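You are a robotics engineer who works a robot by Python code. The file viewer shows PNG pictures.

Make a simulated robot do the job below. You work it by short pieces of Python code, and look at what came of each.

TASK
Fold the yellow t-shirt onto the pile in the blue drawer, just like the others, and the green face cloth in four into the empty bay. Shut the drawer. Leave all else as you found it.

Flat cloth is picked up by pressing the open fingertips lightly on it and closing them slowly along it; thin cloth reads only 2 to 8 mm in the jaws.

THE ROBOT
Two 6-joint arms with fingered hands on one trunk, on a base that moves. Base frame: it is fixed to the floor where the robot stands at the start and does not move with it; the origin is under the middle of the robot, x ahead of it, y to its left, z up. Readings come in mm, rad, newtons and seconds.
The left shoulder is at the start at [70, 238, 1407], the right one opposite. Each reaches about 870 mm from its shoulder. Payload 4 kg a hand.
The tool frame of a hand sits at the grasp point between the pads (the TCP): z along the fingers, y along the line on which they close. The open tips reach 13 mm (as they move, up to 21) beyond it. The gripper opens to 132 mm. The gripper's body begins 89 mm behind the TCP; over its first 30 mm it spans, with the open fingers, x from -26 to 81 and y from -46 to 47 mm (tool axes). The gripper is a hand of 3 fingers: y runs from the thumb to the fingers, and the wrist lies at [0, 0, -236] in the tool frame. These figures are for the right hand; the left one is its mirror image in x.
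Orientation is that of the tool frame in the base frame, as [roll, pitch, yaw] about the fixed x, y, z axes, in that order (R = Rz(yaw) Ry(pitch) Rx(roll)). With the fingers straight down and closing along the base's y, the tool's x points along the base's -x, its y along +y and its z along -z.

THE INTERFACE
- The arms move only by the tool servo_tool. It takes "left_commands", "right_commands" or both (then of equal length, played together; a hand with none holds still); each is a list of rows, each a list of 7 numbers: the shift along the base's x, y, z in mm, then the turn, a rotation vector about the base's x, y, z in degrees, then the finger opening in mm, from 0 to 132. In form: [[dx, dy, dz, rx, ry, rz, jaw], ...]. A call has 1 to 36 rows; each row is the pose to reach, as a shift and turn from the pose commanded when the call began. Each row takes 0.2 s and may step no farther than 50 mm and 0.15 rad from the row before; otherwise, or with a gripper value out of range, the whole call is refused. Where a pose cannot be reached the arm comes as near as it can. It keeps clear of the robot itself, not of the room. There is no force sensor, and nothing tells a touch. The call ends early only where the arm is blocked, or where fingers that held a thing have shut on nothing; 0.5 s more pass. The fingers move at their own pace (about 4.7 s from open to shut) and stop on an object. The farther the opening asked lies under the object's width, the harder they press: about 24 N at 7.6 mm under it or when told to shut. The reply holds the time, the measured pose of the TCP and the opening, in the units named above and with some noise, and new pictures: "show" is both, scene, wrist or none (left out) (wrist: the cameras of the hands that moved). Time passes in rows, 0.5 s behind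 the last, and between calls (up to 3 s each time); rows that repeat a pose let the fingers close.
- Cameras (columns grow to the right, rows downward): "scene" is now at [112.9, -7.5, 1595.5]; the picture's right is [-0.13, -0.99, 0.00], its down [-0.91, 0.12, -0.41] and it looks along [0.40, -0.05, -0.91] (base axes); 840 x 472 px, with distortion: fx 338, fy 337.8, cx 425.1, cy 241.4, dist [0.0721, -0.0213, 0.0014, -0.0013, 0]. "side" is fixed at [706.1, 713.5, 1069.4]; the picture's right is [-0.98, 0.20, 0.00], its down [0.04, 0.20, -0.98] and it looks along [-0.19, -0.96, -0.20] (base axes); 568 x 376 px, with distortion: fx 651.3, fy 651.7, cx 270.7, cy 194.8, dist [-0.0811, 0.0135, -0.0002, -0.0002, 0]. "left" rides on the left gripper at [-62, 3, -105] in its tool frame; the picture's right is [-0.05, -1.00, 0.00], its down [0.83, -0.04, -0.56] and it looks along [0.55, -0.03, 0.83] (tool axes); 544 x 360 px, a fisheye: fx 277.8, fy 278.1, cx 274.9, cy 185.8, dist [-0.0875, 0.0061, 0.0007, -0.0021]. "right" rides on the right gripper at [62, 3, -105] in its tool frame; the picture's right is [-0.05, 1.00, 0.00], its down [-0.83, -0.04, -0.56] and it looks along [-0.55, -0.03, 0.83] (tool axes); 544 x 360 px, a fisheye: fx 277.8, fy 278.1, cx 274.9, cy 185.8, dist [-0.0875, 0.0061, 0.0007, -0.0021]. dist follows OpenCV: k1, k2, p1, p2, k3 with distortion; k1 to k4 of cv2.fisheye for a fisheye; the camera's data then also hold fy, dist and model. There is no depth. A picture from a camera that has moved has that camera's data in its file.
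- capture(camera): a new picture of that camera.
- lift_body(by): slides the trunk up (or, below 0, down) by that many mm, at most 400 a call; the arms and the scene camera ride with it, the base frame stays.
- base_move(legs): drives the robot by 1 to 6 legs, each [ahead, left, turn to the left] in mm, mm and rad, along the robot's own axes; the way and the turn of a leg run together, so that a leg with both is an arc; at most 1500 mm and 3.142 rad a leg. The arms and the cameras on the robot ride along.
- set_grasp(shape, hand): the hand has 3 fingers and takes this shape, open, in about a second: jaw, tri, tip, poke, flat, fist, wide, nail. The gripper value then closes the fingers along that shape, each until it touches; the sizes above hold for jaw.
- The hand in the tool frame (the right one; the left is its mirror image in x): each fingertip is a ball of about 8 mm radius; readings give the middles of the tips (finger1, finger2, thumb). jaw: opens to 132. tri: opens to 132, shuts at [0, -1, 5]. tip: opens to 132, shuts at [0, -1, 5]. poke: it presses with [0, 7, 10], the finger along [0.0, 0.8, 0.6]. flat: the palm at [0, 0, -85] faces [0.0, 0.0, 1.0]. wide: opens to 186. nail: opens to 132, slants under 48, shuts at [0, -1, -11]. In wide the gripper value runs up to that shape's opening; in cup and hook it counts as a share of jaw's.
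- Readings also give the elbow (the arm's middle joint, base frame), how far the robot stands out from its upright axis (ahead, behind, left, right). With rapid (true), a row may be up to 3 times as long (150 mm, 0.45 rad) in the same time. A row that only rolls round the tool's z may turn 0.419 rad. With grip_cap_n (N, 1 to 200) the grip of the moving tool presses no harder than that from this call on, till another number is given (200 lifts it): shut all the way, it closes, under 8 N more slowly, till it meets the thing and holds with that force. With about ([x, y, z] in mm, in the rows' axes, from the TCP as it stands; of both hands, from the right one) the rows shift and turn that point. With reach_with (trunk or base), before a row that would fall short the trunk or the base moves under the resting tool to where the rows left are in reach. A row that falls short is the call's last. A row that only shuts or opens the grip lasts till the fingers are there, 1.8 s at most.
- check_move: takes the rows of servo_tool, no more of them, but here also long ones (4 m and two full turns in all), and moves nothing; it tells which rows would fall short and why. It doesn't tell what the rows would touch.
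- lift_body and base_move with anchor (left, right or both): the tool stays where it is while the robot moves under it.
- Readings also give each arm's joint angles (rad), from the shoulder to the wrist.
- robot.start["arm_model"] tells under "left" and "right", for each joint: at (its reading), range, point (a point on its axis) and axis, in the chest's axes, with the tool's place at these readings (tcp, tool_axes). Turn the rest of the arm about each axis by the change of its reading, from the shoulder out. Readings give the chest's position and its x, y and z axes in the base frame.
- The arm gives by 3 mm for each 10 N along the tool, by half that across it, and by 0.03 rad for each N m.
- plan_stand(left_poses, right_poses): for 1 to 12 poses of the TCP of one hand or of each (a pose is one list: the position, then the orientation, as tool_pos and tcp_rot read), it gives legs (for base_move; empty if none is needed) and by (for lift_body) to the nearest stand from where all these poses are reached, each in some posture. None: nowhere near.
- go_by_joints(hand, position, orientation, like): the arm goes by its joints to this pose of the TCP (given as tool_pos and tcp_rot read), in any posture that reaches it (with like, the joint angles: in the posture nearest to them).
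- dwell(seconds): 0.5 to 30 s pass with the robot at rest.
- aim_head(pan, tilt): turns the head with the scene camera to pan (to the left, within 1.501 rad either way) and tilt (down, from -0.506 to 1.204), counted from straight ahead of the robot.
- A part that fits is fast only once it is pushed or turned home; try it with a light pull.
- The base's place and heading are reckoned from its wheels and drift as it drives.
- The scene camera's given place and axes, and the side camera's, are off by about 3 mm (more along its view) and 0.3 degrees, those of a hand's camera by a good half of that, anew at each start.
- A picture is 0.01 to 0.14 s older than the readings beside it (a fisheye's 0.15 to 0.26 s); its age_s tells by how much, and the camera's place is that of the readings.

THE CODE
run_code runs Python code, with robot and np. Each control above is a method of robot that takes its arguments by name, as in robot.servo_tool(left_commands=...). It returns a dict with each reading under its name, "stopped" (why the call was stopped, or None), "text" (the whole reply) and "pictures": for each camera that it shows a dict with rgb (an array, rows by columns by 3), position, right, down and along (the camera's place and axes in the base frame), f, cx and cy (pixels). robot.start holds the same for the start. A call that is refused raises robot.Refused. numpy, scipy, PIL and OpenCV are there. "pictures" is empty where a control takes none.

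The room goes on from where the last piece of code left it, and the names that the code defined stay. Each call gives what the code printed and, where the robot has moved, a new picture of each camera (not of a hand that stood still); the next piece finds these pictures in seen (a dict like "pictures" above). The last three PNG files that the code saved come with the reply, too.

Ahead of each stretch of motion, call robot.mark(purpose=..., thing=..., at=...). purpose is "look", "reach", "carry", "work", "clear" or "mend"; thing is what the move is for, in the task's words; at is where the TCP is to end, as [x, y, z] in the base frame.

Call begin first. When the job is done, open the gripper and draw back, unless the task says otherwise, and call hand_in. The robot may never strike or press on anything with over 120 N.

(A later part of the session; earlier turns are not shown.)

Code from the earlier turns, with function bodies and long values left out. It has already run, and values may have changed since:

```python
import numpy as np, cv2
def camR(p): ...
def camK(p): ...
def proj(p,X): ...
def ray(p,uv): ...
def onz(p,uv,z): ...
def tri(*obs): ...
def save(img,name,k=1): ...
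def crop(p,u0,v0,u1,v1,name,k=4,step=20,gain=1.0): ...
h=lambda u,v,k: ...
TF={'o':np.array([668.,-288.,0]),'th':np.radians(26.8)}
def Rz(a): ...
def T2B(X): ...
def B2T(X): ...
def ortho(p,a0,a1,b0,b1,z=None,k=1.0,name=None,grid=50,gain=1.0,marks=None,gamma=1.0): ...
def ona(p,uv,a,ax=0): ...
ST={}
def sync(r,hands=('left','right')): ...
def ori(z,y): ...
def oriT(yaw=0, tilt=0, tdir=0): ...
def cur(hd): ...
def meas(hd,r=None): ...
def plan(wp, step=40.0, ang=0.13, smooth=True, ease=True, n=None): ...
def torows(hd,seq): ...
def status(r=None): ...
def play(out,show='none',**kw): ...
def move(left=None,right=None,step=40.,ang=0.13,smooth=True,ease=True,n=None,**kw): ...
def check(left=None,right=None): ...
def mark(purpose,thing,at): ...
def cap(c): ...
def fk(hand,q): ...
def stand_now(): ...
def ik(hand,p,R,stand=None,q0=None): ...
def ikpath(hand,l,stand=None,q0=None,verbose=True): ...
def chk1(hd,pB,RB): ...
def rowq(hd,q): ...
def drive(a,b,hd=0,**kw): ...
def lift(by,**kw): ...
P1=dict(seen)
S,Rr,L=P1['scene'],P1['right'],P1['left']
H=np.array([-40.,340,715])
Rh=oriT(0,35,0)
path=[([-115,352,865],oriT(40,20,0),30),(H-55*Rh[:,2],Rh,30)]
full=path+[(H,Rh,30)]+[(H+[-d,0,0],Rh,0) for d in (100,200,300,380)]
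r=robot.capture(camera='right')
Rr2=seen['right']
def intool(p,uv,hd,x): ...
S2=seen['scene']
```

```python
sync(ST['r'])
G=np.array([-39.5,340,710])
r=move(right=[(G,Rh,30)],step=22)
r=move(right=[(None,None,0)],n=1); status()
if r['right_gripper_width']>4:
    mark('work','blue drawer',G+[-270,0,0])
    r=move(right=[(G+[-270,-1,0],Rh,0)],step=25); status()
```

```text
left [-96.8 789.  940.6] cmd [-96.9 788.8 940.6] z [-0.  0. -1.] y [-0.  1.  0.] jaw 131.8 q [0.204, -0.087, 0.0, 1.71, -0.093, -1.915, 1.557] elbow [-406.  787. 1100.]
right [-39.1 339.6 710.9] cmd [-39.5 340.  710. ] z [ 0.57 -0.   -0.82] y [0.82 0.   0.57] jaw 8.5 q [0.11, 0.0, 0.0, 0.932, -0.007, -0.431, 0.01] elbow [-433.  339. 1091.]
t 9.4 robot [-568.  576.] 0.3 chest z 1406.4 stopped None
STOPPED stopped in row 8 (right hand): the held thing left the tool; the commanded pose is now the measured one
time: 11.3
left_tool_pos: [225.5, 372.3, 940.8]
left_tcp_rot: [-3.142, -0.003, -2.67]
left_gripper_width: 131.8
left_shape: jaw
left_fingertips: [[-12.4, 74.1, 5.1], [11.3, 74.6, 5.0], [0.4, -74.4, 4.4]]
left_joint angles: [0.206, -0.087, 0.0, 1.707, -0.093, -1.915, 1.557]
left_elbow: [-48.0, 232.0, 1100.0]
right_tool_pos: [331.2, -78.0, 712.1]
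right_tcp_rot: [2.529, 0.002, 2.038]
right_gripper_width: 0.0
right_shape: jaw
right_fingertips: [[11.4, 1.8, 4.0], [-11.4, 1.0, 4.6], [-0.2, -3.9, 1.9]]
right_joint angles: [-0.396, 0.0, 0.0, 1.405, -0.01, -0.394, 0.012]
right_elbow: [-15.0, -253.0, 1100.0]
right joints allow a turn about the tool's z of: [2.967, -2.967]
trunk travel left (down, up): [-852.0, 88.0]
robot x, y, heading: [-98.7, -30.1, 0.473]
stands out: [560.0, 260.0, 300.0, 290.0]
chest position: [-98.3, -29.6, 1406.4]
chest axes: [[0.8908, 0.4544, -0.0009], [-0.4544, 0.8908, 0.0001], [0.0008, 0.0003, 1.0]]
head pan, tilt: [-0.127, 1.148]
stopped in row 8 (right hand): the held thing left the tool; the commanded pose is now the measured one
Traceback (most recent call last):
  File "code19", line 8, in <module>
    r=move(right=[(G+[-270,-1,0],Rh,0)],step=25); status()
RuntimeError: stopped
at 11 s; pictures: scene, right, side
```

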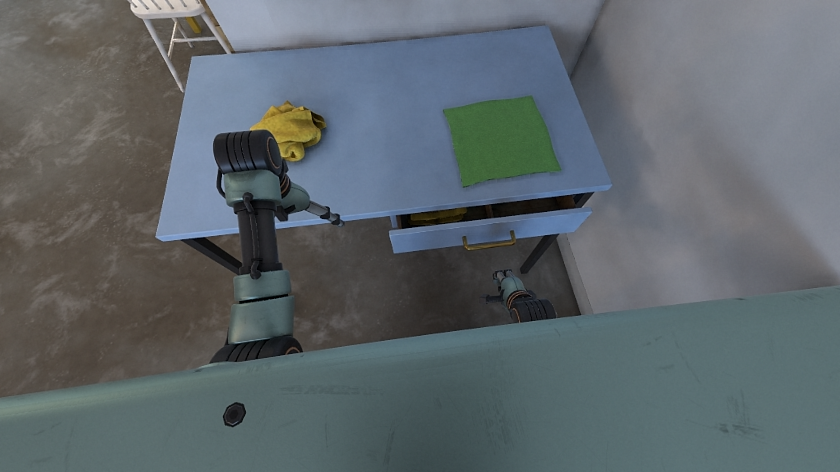

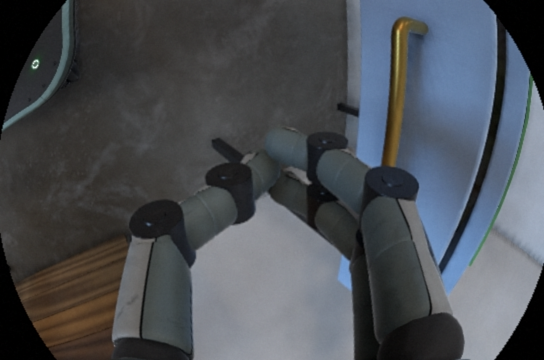

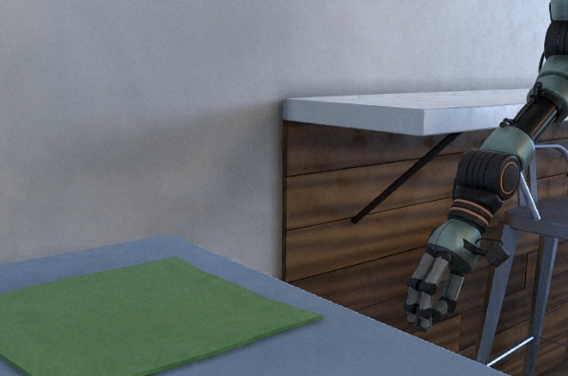

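```python
P3=dict(seen); S3,R3=P3['scene'],P3['right']
crop(S3,380,185,600,265,'a.png',6,10,1.5)
crop(R3,330,0,520,300,'b.png',4,20)
status()
```

```text
left [-97.3 788.9 940.8] cmd [-96.9 788.8 940.6] z [-0.  0. -1.] y [-0.  1.  0.] jaw 131.8 q [0.206, -0.087, 0.0, 1.707, -0.093, -1.915, 1.557] elbow [-405.  787. 1100.]
right [-205.9  339.3  712.1] cmd [-205.9  339.3  712.1] z [ 0.57 -0.   -0.82] y [0.82 0.   0.57] jaw 0.0 q [-0.396, 0.0, 0.0, 1.405, -0.01, -0.394, 0.012] elbow [-594.  339. 1100.]
t 11.3 robot [-568.  576.] 0.3 chest z 1406.4 stopped stopped in row 8 (right hand): the held thing left the tool; the commanded pose is now the measured one
at 11 s; pictures: a.png, b.png
```

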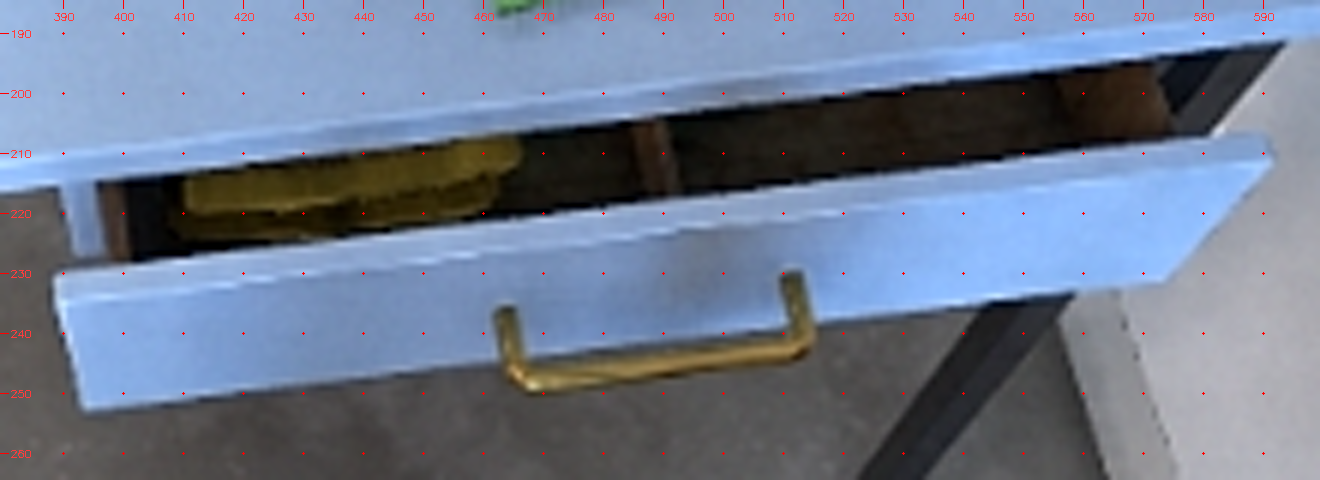

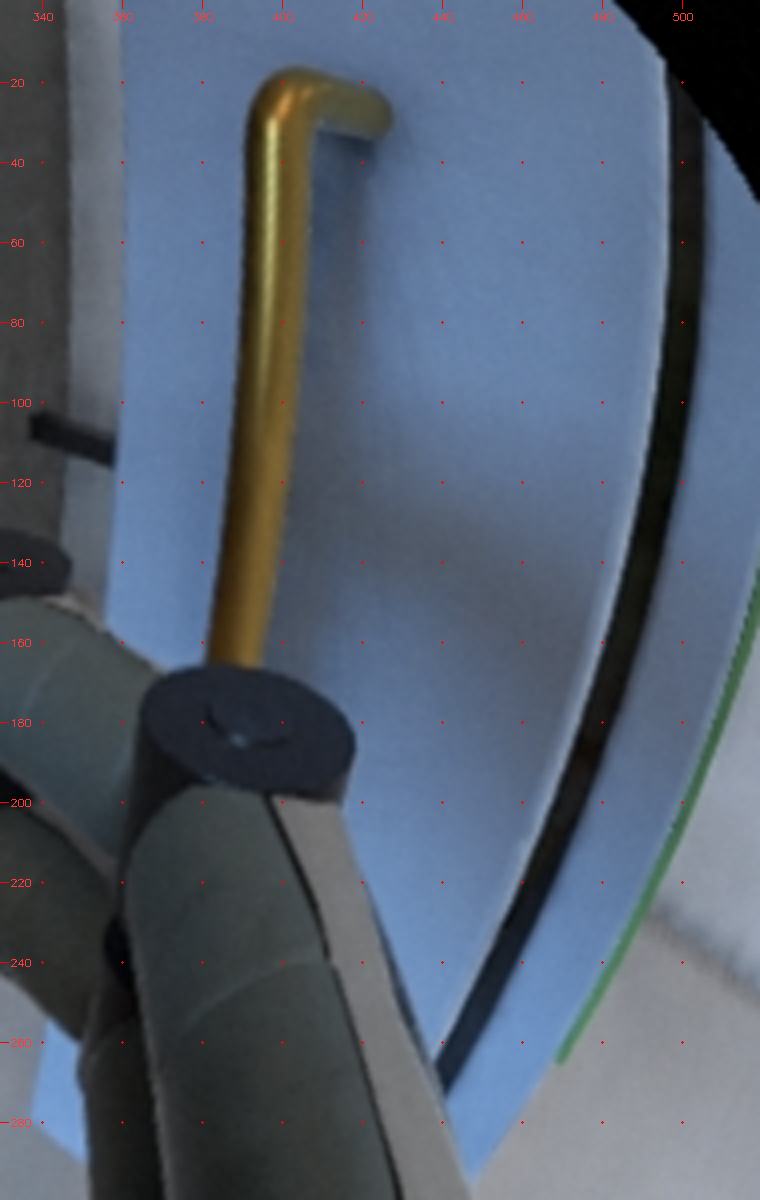

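```python
for n,o in dict(rootL=((S3,(463.5,236.5)),(R3,(423,28))),bendL=((S3,(466.5,248)),(R3,(400,24)))).items():
    X,e=tri(*o); print(n,B2T(X).round(1),e)
def line2(obs):
    # b-parallel line from several views
    A=[];y=[]
    for p,uv in obs:
        r=(ray(p,uv)@Rz(TF['th']))[0]; o=B2T(p['position']); n=np.array([-r[2],r[0]]); n/=np.linalg.norm(n); A.append(n); y.append(n@o[[0,2]])
    return np.linalg.lstsq(np.array(A),np.array(y),rcond=None)[0]
print('bar',line2([(S3,(490,245.3)),(R3,(394.5,120))]))
print('front top edge',line2([(S3,(490,222.8)),(R3,(487,120))]))
print('front bottom edge',line2([(S3,(440,246.3)),(R3,(357.5,120))]))
print('bar before',line2([(S2,(475,228.2)),(Rr2,(271,110))]), 'top', line2([(S2,(470,206.3)),(Rr2,(392,110))]))
```

```text
rootL [-62.5 409.1 709. ] [1.5, 1.5]
bendL [-99. 407. 708.] [1.9, 1.9]
bar [-97.47641711 705.76881288]
front top edge [-57.31814696 769.73078341]
front bottom edge [-54.10581621 637.44291386]
bar before [-35.12881453 699.85513657] top [6.43828982e-01 7.70671905e+02]
at 11 s; pictures: none, as the robot has not moved
```

```python
H=np.array([-98.,340,705]); Rh=oriT(0,30,0)
mark('mend','blue drawer handle',H)
r=move(right=[([-165,340,745],oriT(0,33,0),26),(H-36*Rh[:,2],Rh,26)],step=22); status(); print(r['right_fingertips'])
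R4=cap('right'); crop(R4,200,0,480,280,'a.png',4,20)
```

```text
left [-96.9 788.9 940.7] cmd [-96.9 788.8 940.6] z [-0.  0. -1.] y [-0.  1.  0.] jaw 131.8 q [0.204, -0.087, 0.0, 1.71, -0.093, -1.915, 1.557] elbow [-405.  786. 1100.]
right [-115.6  339.7  736.3] cmd [-116.   340.   736.2] z [ 0.5   0.   -0.87] y [ 0.87 -0.    0.5 ] jaw 25.8 q [-0.155, 0.0, 0.0, 1.351, -0.002, -0.67, 0.005] elbow [-518.  339. 1086.]
t 13.0 robot [-568.  576.] 0.3 chest z 1406.4 stopped None
[[12.4, 21.2, 4.9], [-11.8, 21.0, 5.8], [0.3, -23.0, 4.0]]
at 13 s; pictures: scene, right, side, a.png
```

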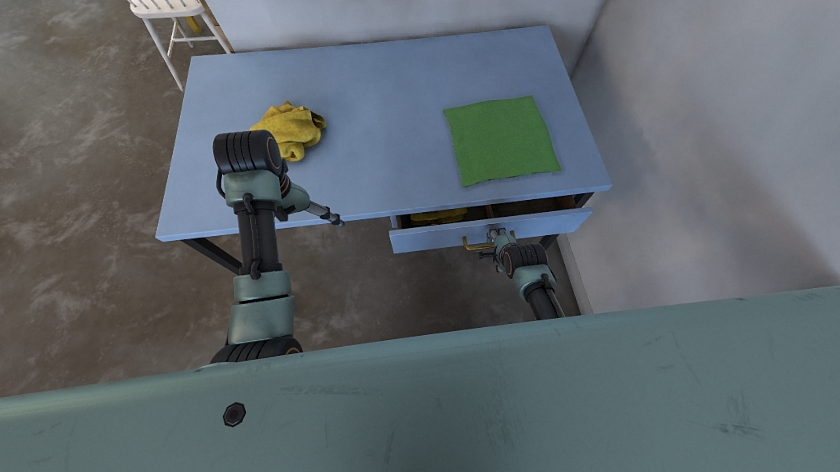

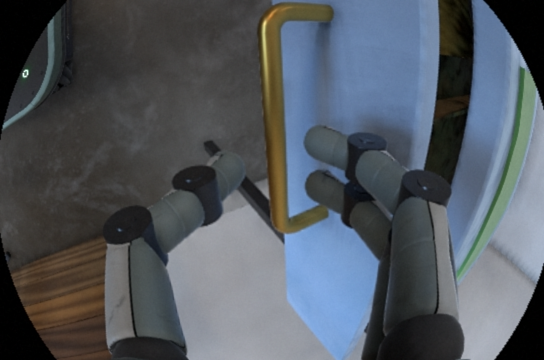

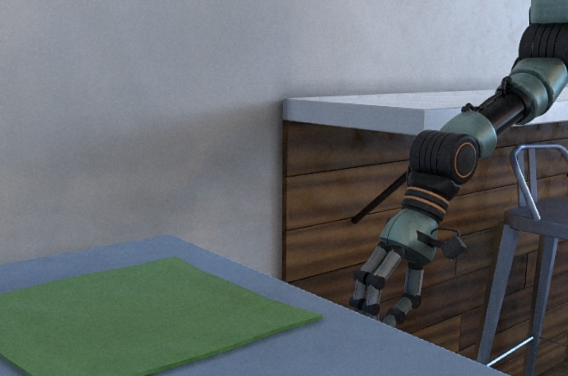

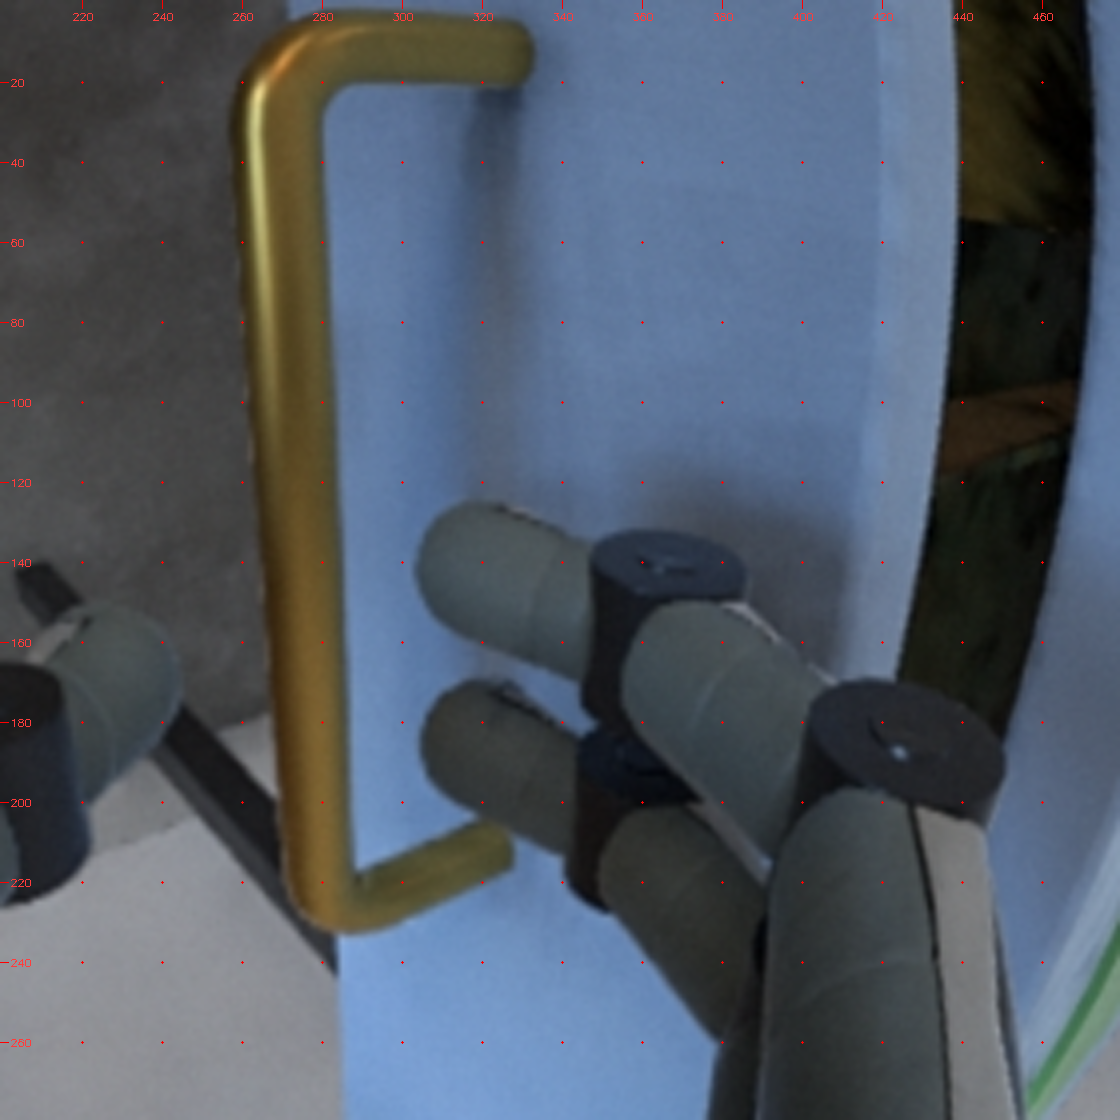

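```python
print('bar',line2([(R4,(273.7,120)),(R3,(394.5,120))]))
print('front top edge',line2([(R4,(417,100)),(R3,(487,120))]))
print('front bottom edge',line2([(R4,(284,260)),(R3,(357.5,120))]))
for n,o in dict(rootL=((R4,(328,12)),(R3,(423,28))),bendL=((R4,(273,16)),(R3,(400,24)))).items():
    X,e=tri(*o); print(n,B2T(X).round(1),e)
```

```text
bar [-99.02721278 706.64634479]
front top edge [-65.56487232 770.94147375]
front bottom edge [-61.2586424  642.98121245]
rootL [-61.7 410.7 708.3] [0.2, 0.2]
bendL [-95.2 408.4 705.3] [0.6, 0.6]
at 13 s; pictures: none, as the robot has not moved
```

```python
G=np.array([-94.,340,693.5])
r=move(right=[(G,Rh,26)],step=18)
r=move(right=[(None,None,0)],n=1); status(); print(r['right_fingertips'])
R5=cap('right'); save(R5['rgb'],'a.png',1.5)
mark('work','blue drawer',G+[-220,0,0])
r=move(right=[(G+[-220,-1,0],Rh,0)],step=18); status(); print(r['right_fingertips'])
```

```text
left [-96.1 788.9 940.4] cmd [-96.9 788.8 940.6] z [-0.  0. -1.] y [-0.  1.  0.] jaw 131.8 q [0.204, -0.087, 0.0, 1.71, -0.093, -1.915, 1.557] elbow [-405.  786. 1100.]
right [-92.3 339.7 692.9] cmd [-94.  340.  693.5] z [ 0.5   0.   -0.87] y [ 0.87 -0.    0.5 ] jaw 0.0 q [-0.002, 0.002, 0.0, 1.035, 0.0, -0.508, 0.005] elbow [-469.  339. 1086.]
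t 15.6 robot [-568.  576.] 0.3 chest z 1406.3 stopped None
[[12.5, 3.4, 4.0], [-11.7, 3.9, 3.9], [0.5, -4.3, 1.8]]
left [-96.4 788.7 940.4] cmd [-96.9 788.8 940.6] z [-0.  0. -1.] y [-0.  1.  0.] jaw 131.8 q [0.206, -0.087, 0.0, 1.707, -0.093, -1.915, 1.557] elbow [-405.  787. 1100.]
right [-312.4  338.8  691.6] cmd [-314.   339.   693.5] z [ 0.5   0.   -0.87] y [ 0.87 -0.    0.5 ] jaw 0.0 q [-0.595, 0.0, 0.0, 1.461, -0.003, -0.342, 0.007] elbow [-652.  339. 1125.]
t 18.9 robot [-568.  576.] 0.3 chest z 1406.3 stopped None
[[12.0, 1.9, 3.4], [-11.3, 2.0, 4.1], [-0.2, -2.5, 1.1]]
at 19 s; pictures: scene, right, side, a.png
```

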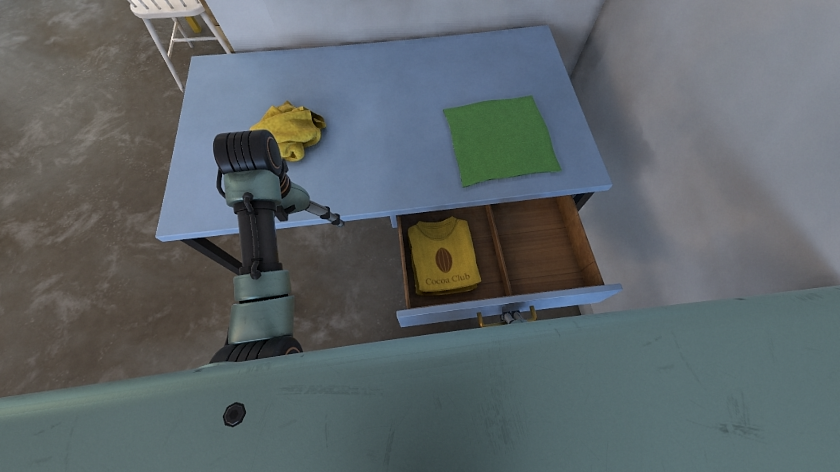

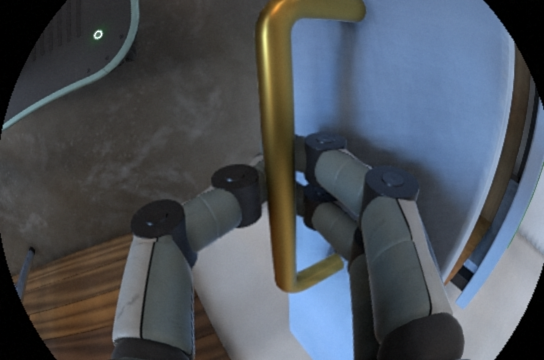

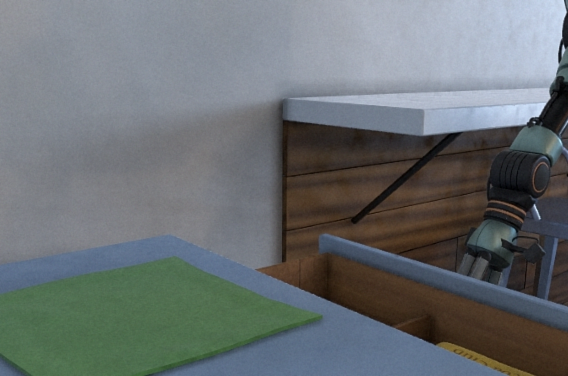

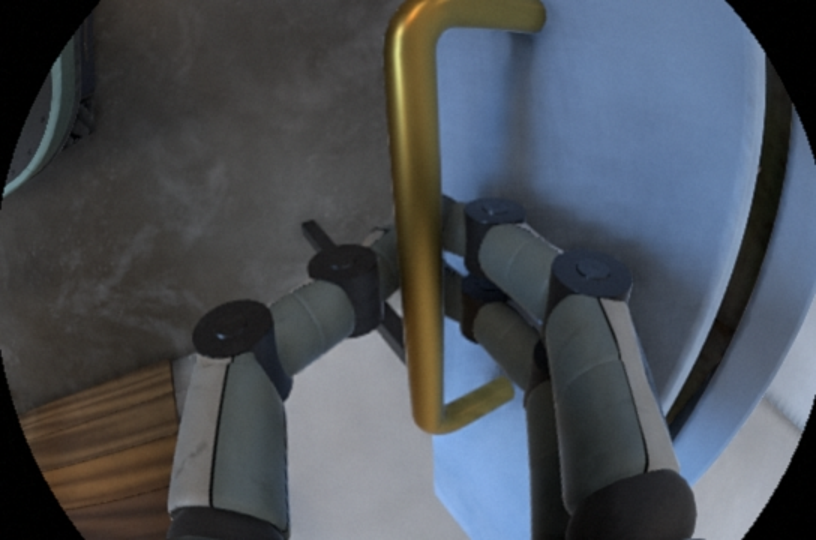

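```python
P5=dict(seen); S5=P5['scene']
crop(S5,385,185,630,335,'a.png',6,10,1.3)
ortho(S5,-340,80,20,660,z=690,k=2.2,name='b.png',gain=1.4)
crop(P5['side'],240,220,568,376,'c.png',4,20,1.5)
```

```text
at 19 s; pictures: a.png, b.png, c.png
```

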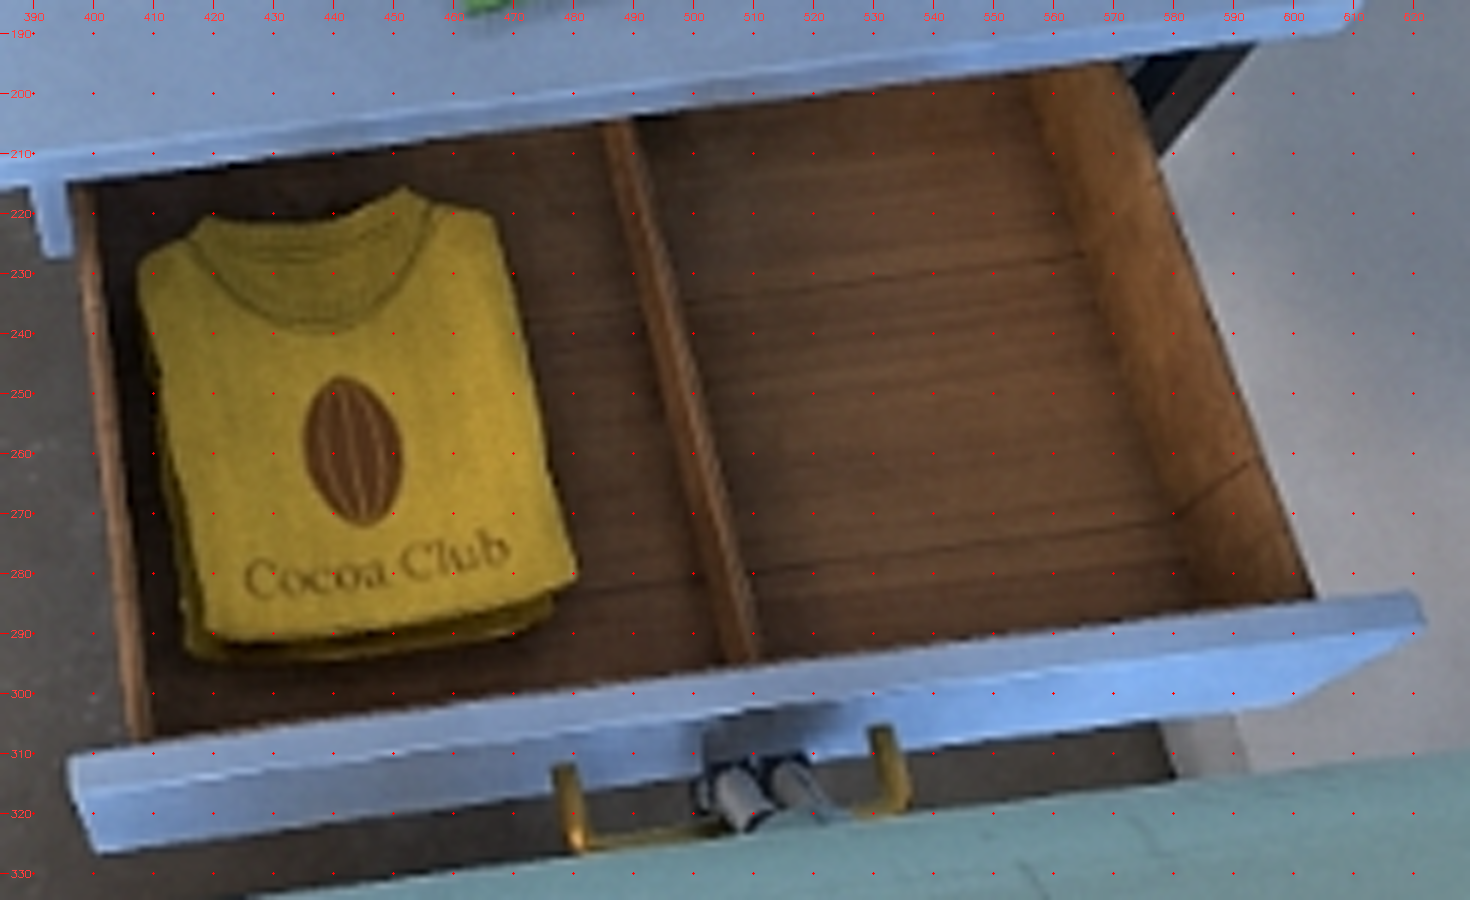

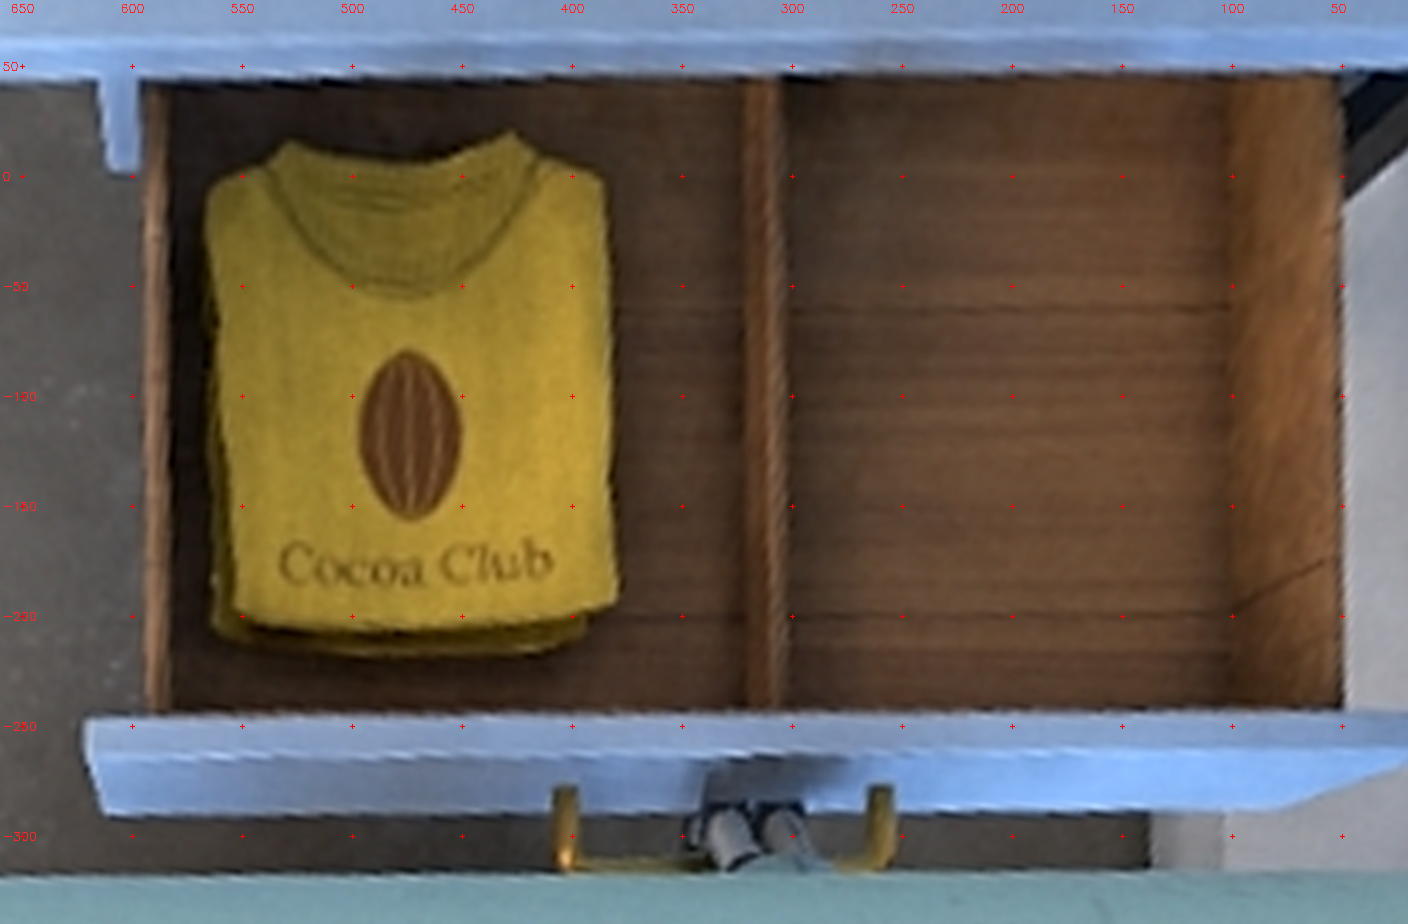

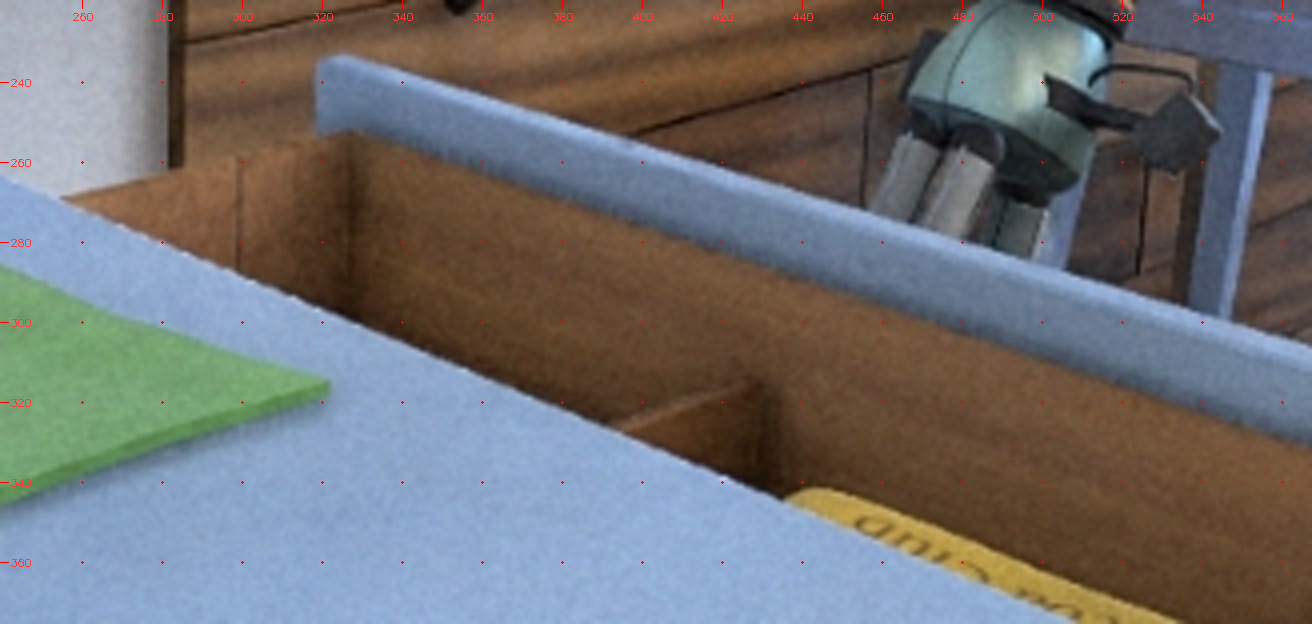

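```python
D5=P5['side']
for n,o in dict(pile_corner=((S5,(480,281)),(D5,(444,341.5))),b_letter=((S5,(467,276)),(D5,(458,350))),divider=((S5,(509,294.5)),(D5,(429,314))),front_corner=((S5,(619,283)),(D5,(319,235))),side_top=((S5,(603,284)),(D5,(324,252)))).items():
    X,e=tri(*o); print(n,B2T(X).round(1),e)
r=move(right=[(G+[-272,-1.3,0],Rh,0)],step=11); status(); print(r['right_fingertips'])
```

```text
pile_corner [-196.6  383.9  700.1] [0.0, 0.0]
b_letter [-179.9  418.1  705.2] [0.4, 0.4]
divider [-245.6  317.1  706.7] [1.6, 1.6]
front_corner [-262.8   57.8  768.1] [1.1, 1.1]
side_top [-254.2   82.1  743.6] [0.0, 0.0]
left [-96.4 788.6 940.4] cmd [-96.9 788.8 940.6] z [-0.  0. -1.] y [-0.  1.  0.] jaw 131.8 q [0.208, -0.087, 0.0, 1.705, -0.091, -1.915, 1.557] elbow [-405.  787. 1100.]
right [-364.6  338.6  691.6] cmd [-366.   338.7  693.5] z [ 0.5   0.   -0.87] y [ 0.87 -0.    0.5 ] jaw 0.0 q [-0.707, 0.0, 0.0, 1.482, -0.005, -0.251, 0.01] elbow [-683.  338. 1144.]
t 20.6 robot [-568.  576.] 0.3 chest z 1406.3 stopped None
[[12.0, 1.9, 3.4], [-11.3, 2.0, 4.1], [0.1, -3.2, 0.9]]
at 21 s; pictures: scene, right, side
```

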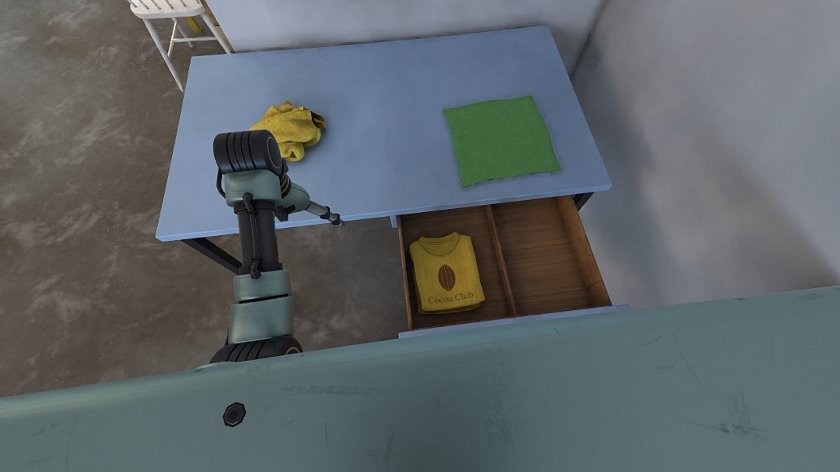

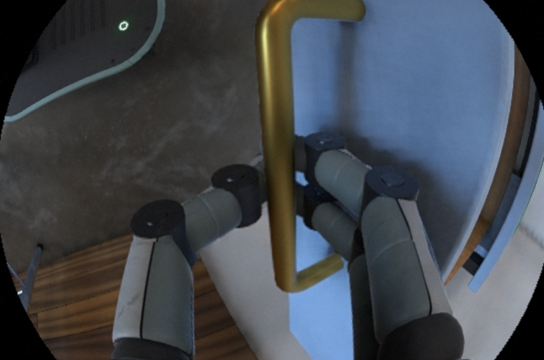

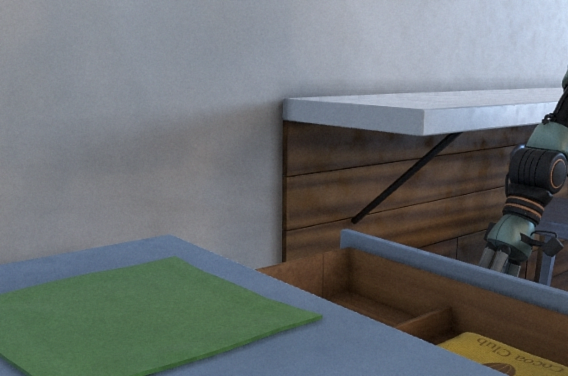

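```python
P6=dict(seen)
ortho(P6['scene'],-380,60,20,660,z=705,k=2.2,name='b.png',gain=1.4)
G2=cur('right')[0]
def park(hd,stand=None,x=330,y=330,z=950):
    a,b,hh,_=stand or stand_now(); s=1 if hd=='left' else -1
    return np.array([a,b,0])+Rz(np.radians(hh))@[x,s*y,z], Rz(np.radians(hh))@oriT(0,22,-s*40)
pl,pr=park('left'),park('right',y=300)
pathR=[(G2-48*Rh[:,2],Rh,26),(G2+[-5,0,120],Rh,40),(*pr,60)]
pathL=[(None,None,100),(cur('left')[0]+[-30,30,0],oriT(65,5,-40),80),(*pl,60)]
_=ikpath('right',pathR); _=ikpath('left',pathL[1:])
r=check(left=pathL,right=pathR)
if 'every' in r['text']:
    mark('clear','blue drawer handle',pr[0])
    move(right=[(None,None,26)],n=1)
    move(left=pathL,right=pathR,step=[20,35,40]); status()
    mark('reach','yellow t-shirt',[300,880,880])
    r=drive(-270,810,0)
```

```text
r [-390.  339.  735.] q [-0.86 -0.    1.69 -0.01 -0.31  0.01] err 0.0 elbow [-721.  338. 1174.] wrist [-508.  339.  940.]
r [-371.  339.  814.] q [-0.98 -0.    2.02 -0.01 -0.52  0.01] err 0.0 elbow [-747.  337. 1202.] wrist [-489.  339. 1018.]
r [-235.  277.  950.] q [-0.6   0.94  2.24  0.81 -1.05  0.51] err 0.0 elbow [-578.   79. 1234.] wrist [-303.  220. 1169.]
l [-127.  819.  941.] q [ 0.07  0.06  1.87  0.13 -1.87  1.17] err 0.0 elbow [-448.  835. 1090.] wrist [-143.  832. 1176.]
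l [-238.  907.  950.] q [-0.7   1.22  2.2   0.91 -0.81  0.62] err 0.0 elbow [-552. 1114. 1303.] wrist [-306.  964. 1169.]
every row is in reach
left fingertips at the last pose, as now bent (base frame): [[114.0, 438.0, 970.0], [104.0, 459.0, 965.0], [-16.0, 379.0, 926.0]]
right fingertips at the last pose, as now bent (base frame): [[330.0, -134.0, 950.0], [341.0, -154.0, 944.0], [331.0, -147.0, 948.0]]
left [-238.3  907.3  950.4] cmd [-238.3  907.4  950. ] z [ 0.29 -0.24 -0.93] y [0.96 0.04 0.29] jaw 59.8 q [-0.721, 1.248, 0.0, 2.208, 0.906, -0.787, 0.644] elbow [-545. 1118. 1311.]
right [-235.   277.3  949.5] cmd [-235.   277.4  950. ] z [ 0.29  0.24 -0.93] y [ 0.96 -0.03  0.29] jaw 59.5 q [-0.607, 0.951, 0.0, 2.248, 0.805, -1.047, 0.522] elbow [-578.   78. 1237.]
t 26.0 robot [-568.  576.] 0.3 chest z 1406.4 stopped None
left [  67.2 1146.7  949.9] cmd [  67.2 1146.7  949.9] z [ 0.28 -0.24 -0.93] y [0.96 0.03 0.28] jaw 59.8 q [-0.721, 1.248, 0.0, 2.208, 0.906, -0.789, 0.644] elbow [-240. 1358. 1311.]
right [ 67.2 516.6 949.5] cmd [ 67.2 516.6 949.5] z [ 0.29  0.24 -0.93] y [ 0.96 -0.04  0.29] jaw 59.5 q [-0.607, 0.951, 0.0, 2.248, 0.806, -1.047, 0.522] elbow [-277.  318. 1237.]
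t 28.9 robot [-264.  816.] -0.2 chest z 1406.4 stopped None
at 29 s; pictures: scene, right, left, side, b.png
```

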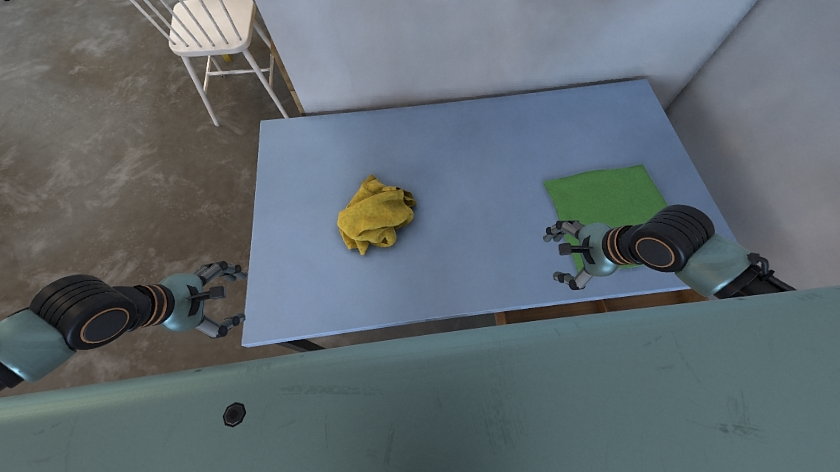

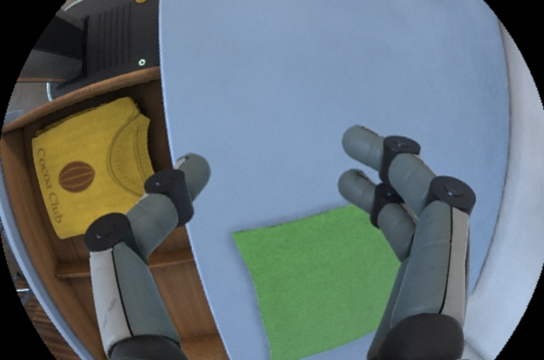

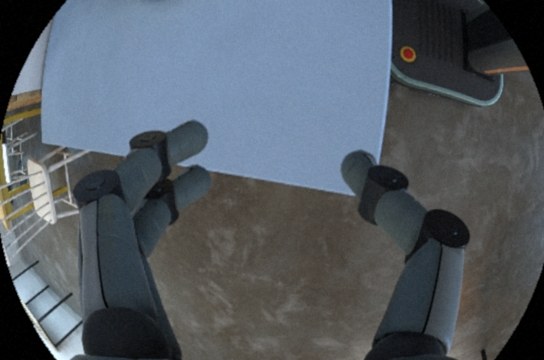

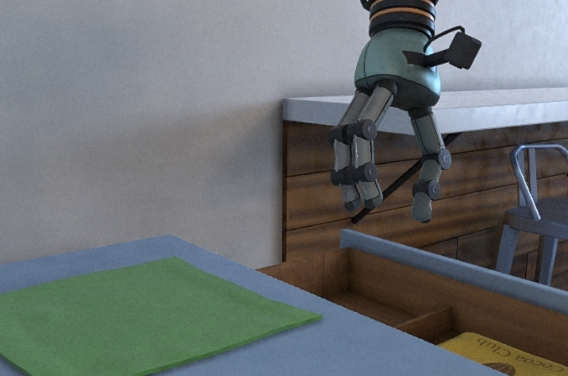

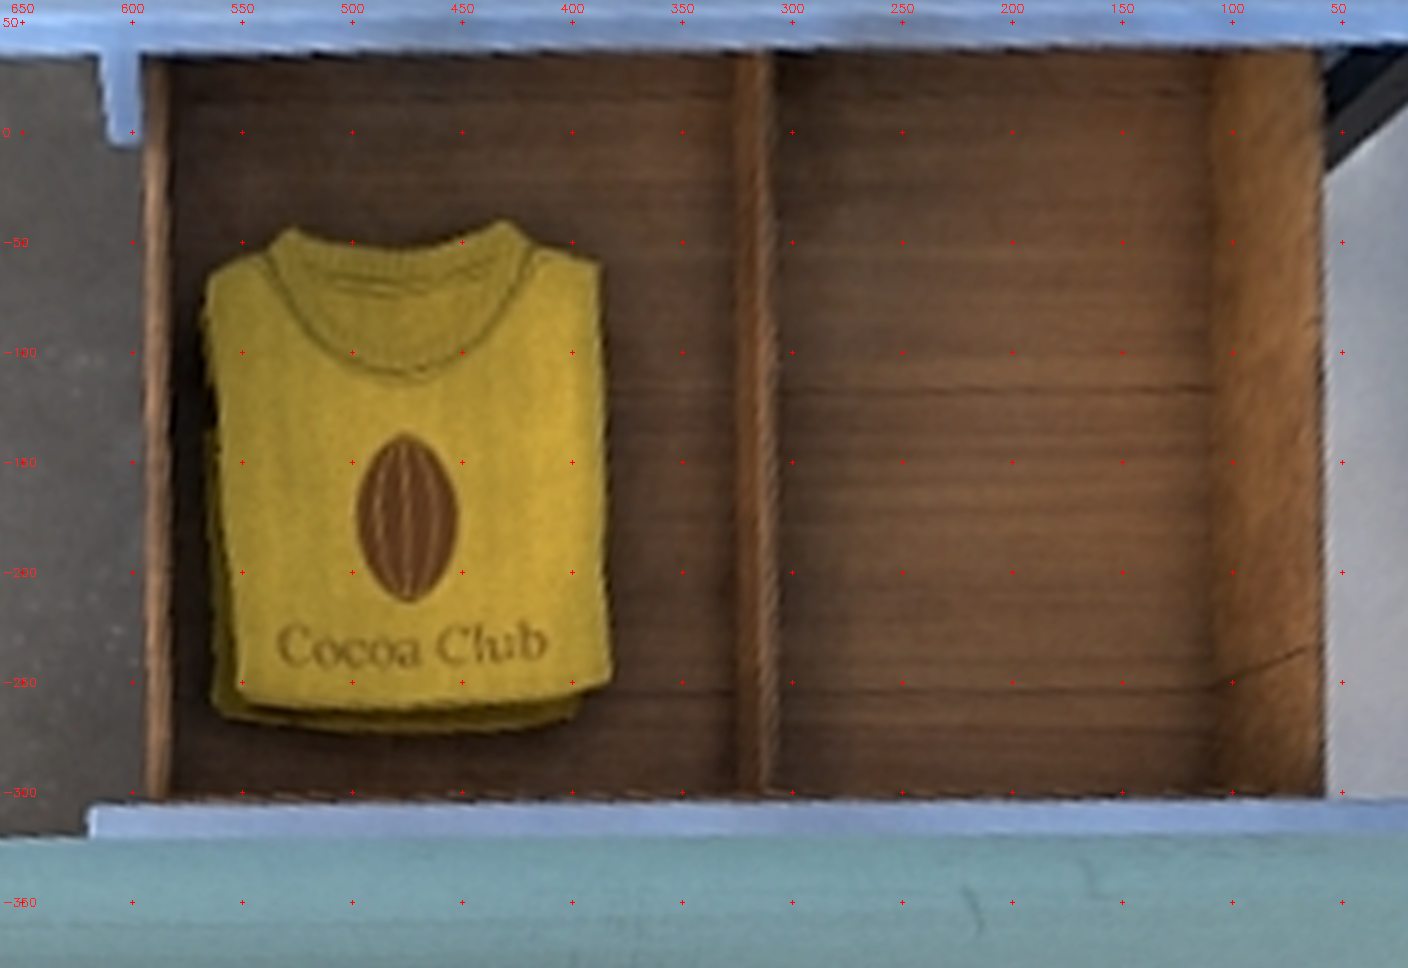

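```python
def capn(c,n=6):
    ps=[cap(c) for i in range(n)]; p=dict(ps[-1]); p['rgb']=np.mean([q['rgb'].astype(float) for q in ps],0).round().astype(np.uint8)
    for k in ('position','right','down','along'): p[k]=np.mean([q[k] for q in ps],0)
    return p
P7={c:capn(c) for c in ('scene','left','right')}
S7=P7['scene']
ortho(S7,-100,750,-100,1300,name='a.png')
crop(S7,325,165,430,265,'b.png',10,10,1.15)
ortho(P7['right'],-330,0,330,630,z=705,k=3,name='c.png',gain=1.4)
```

```text
at 29 s; pictures: a.png, b.png, c.png
```

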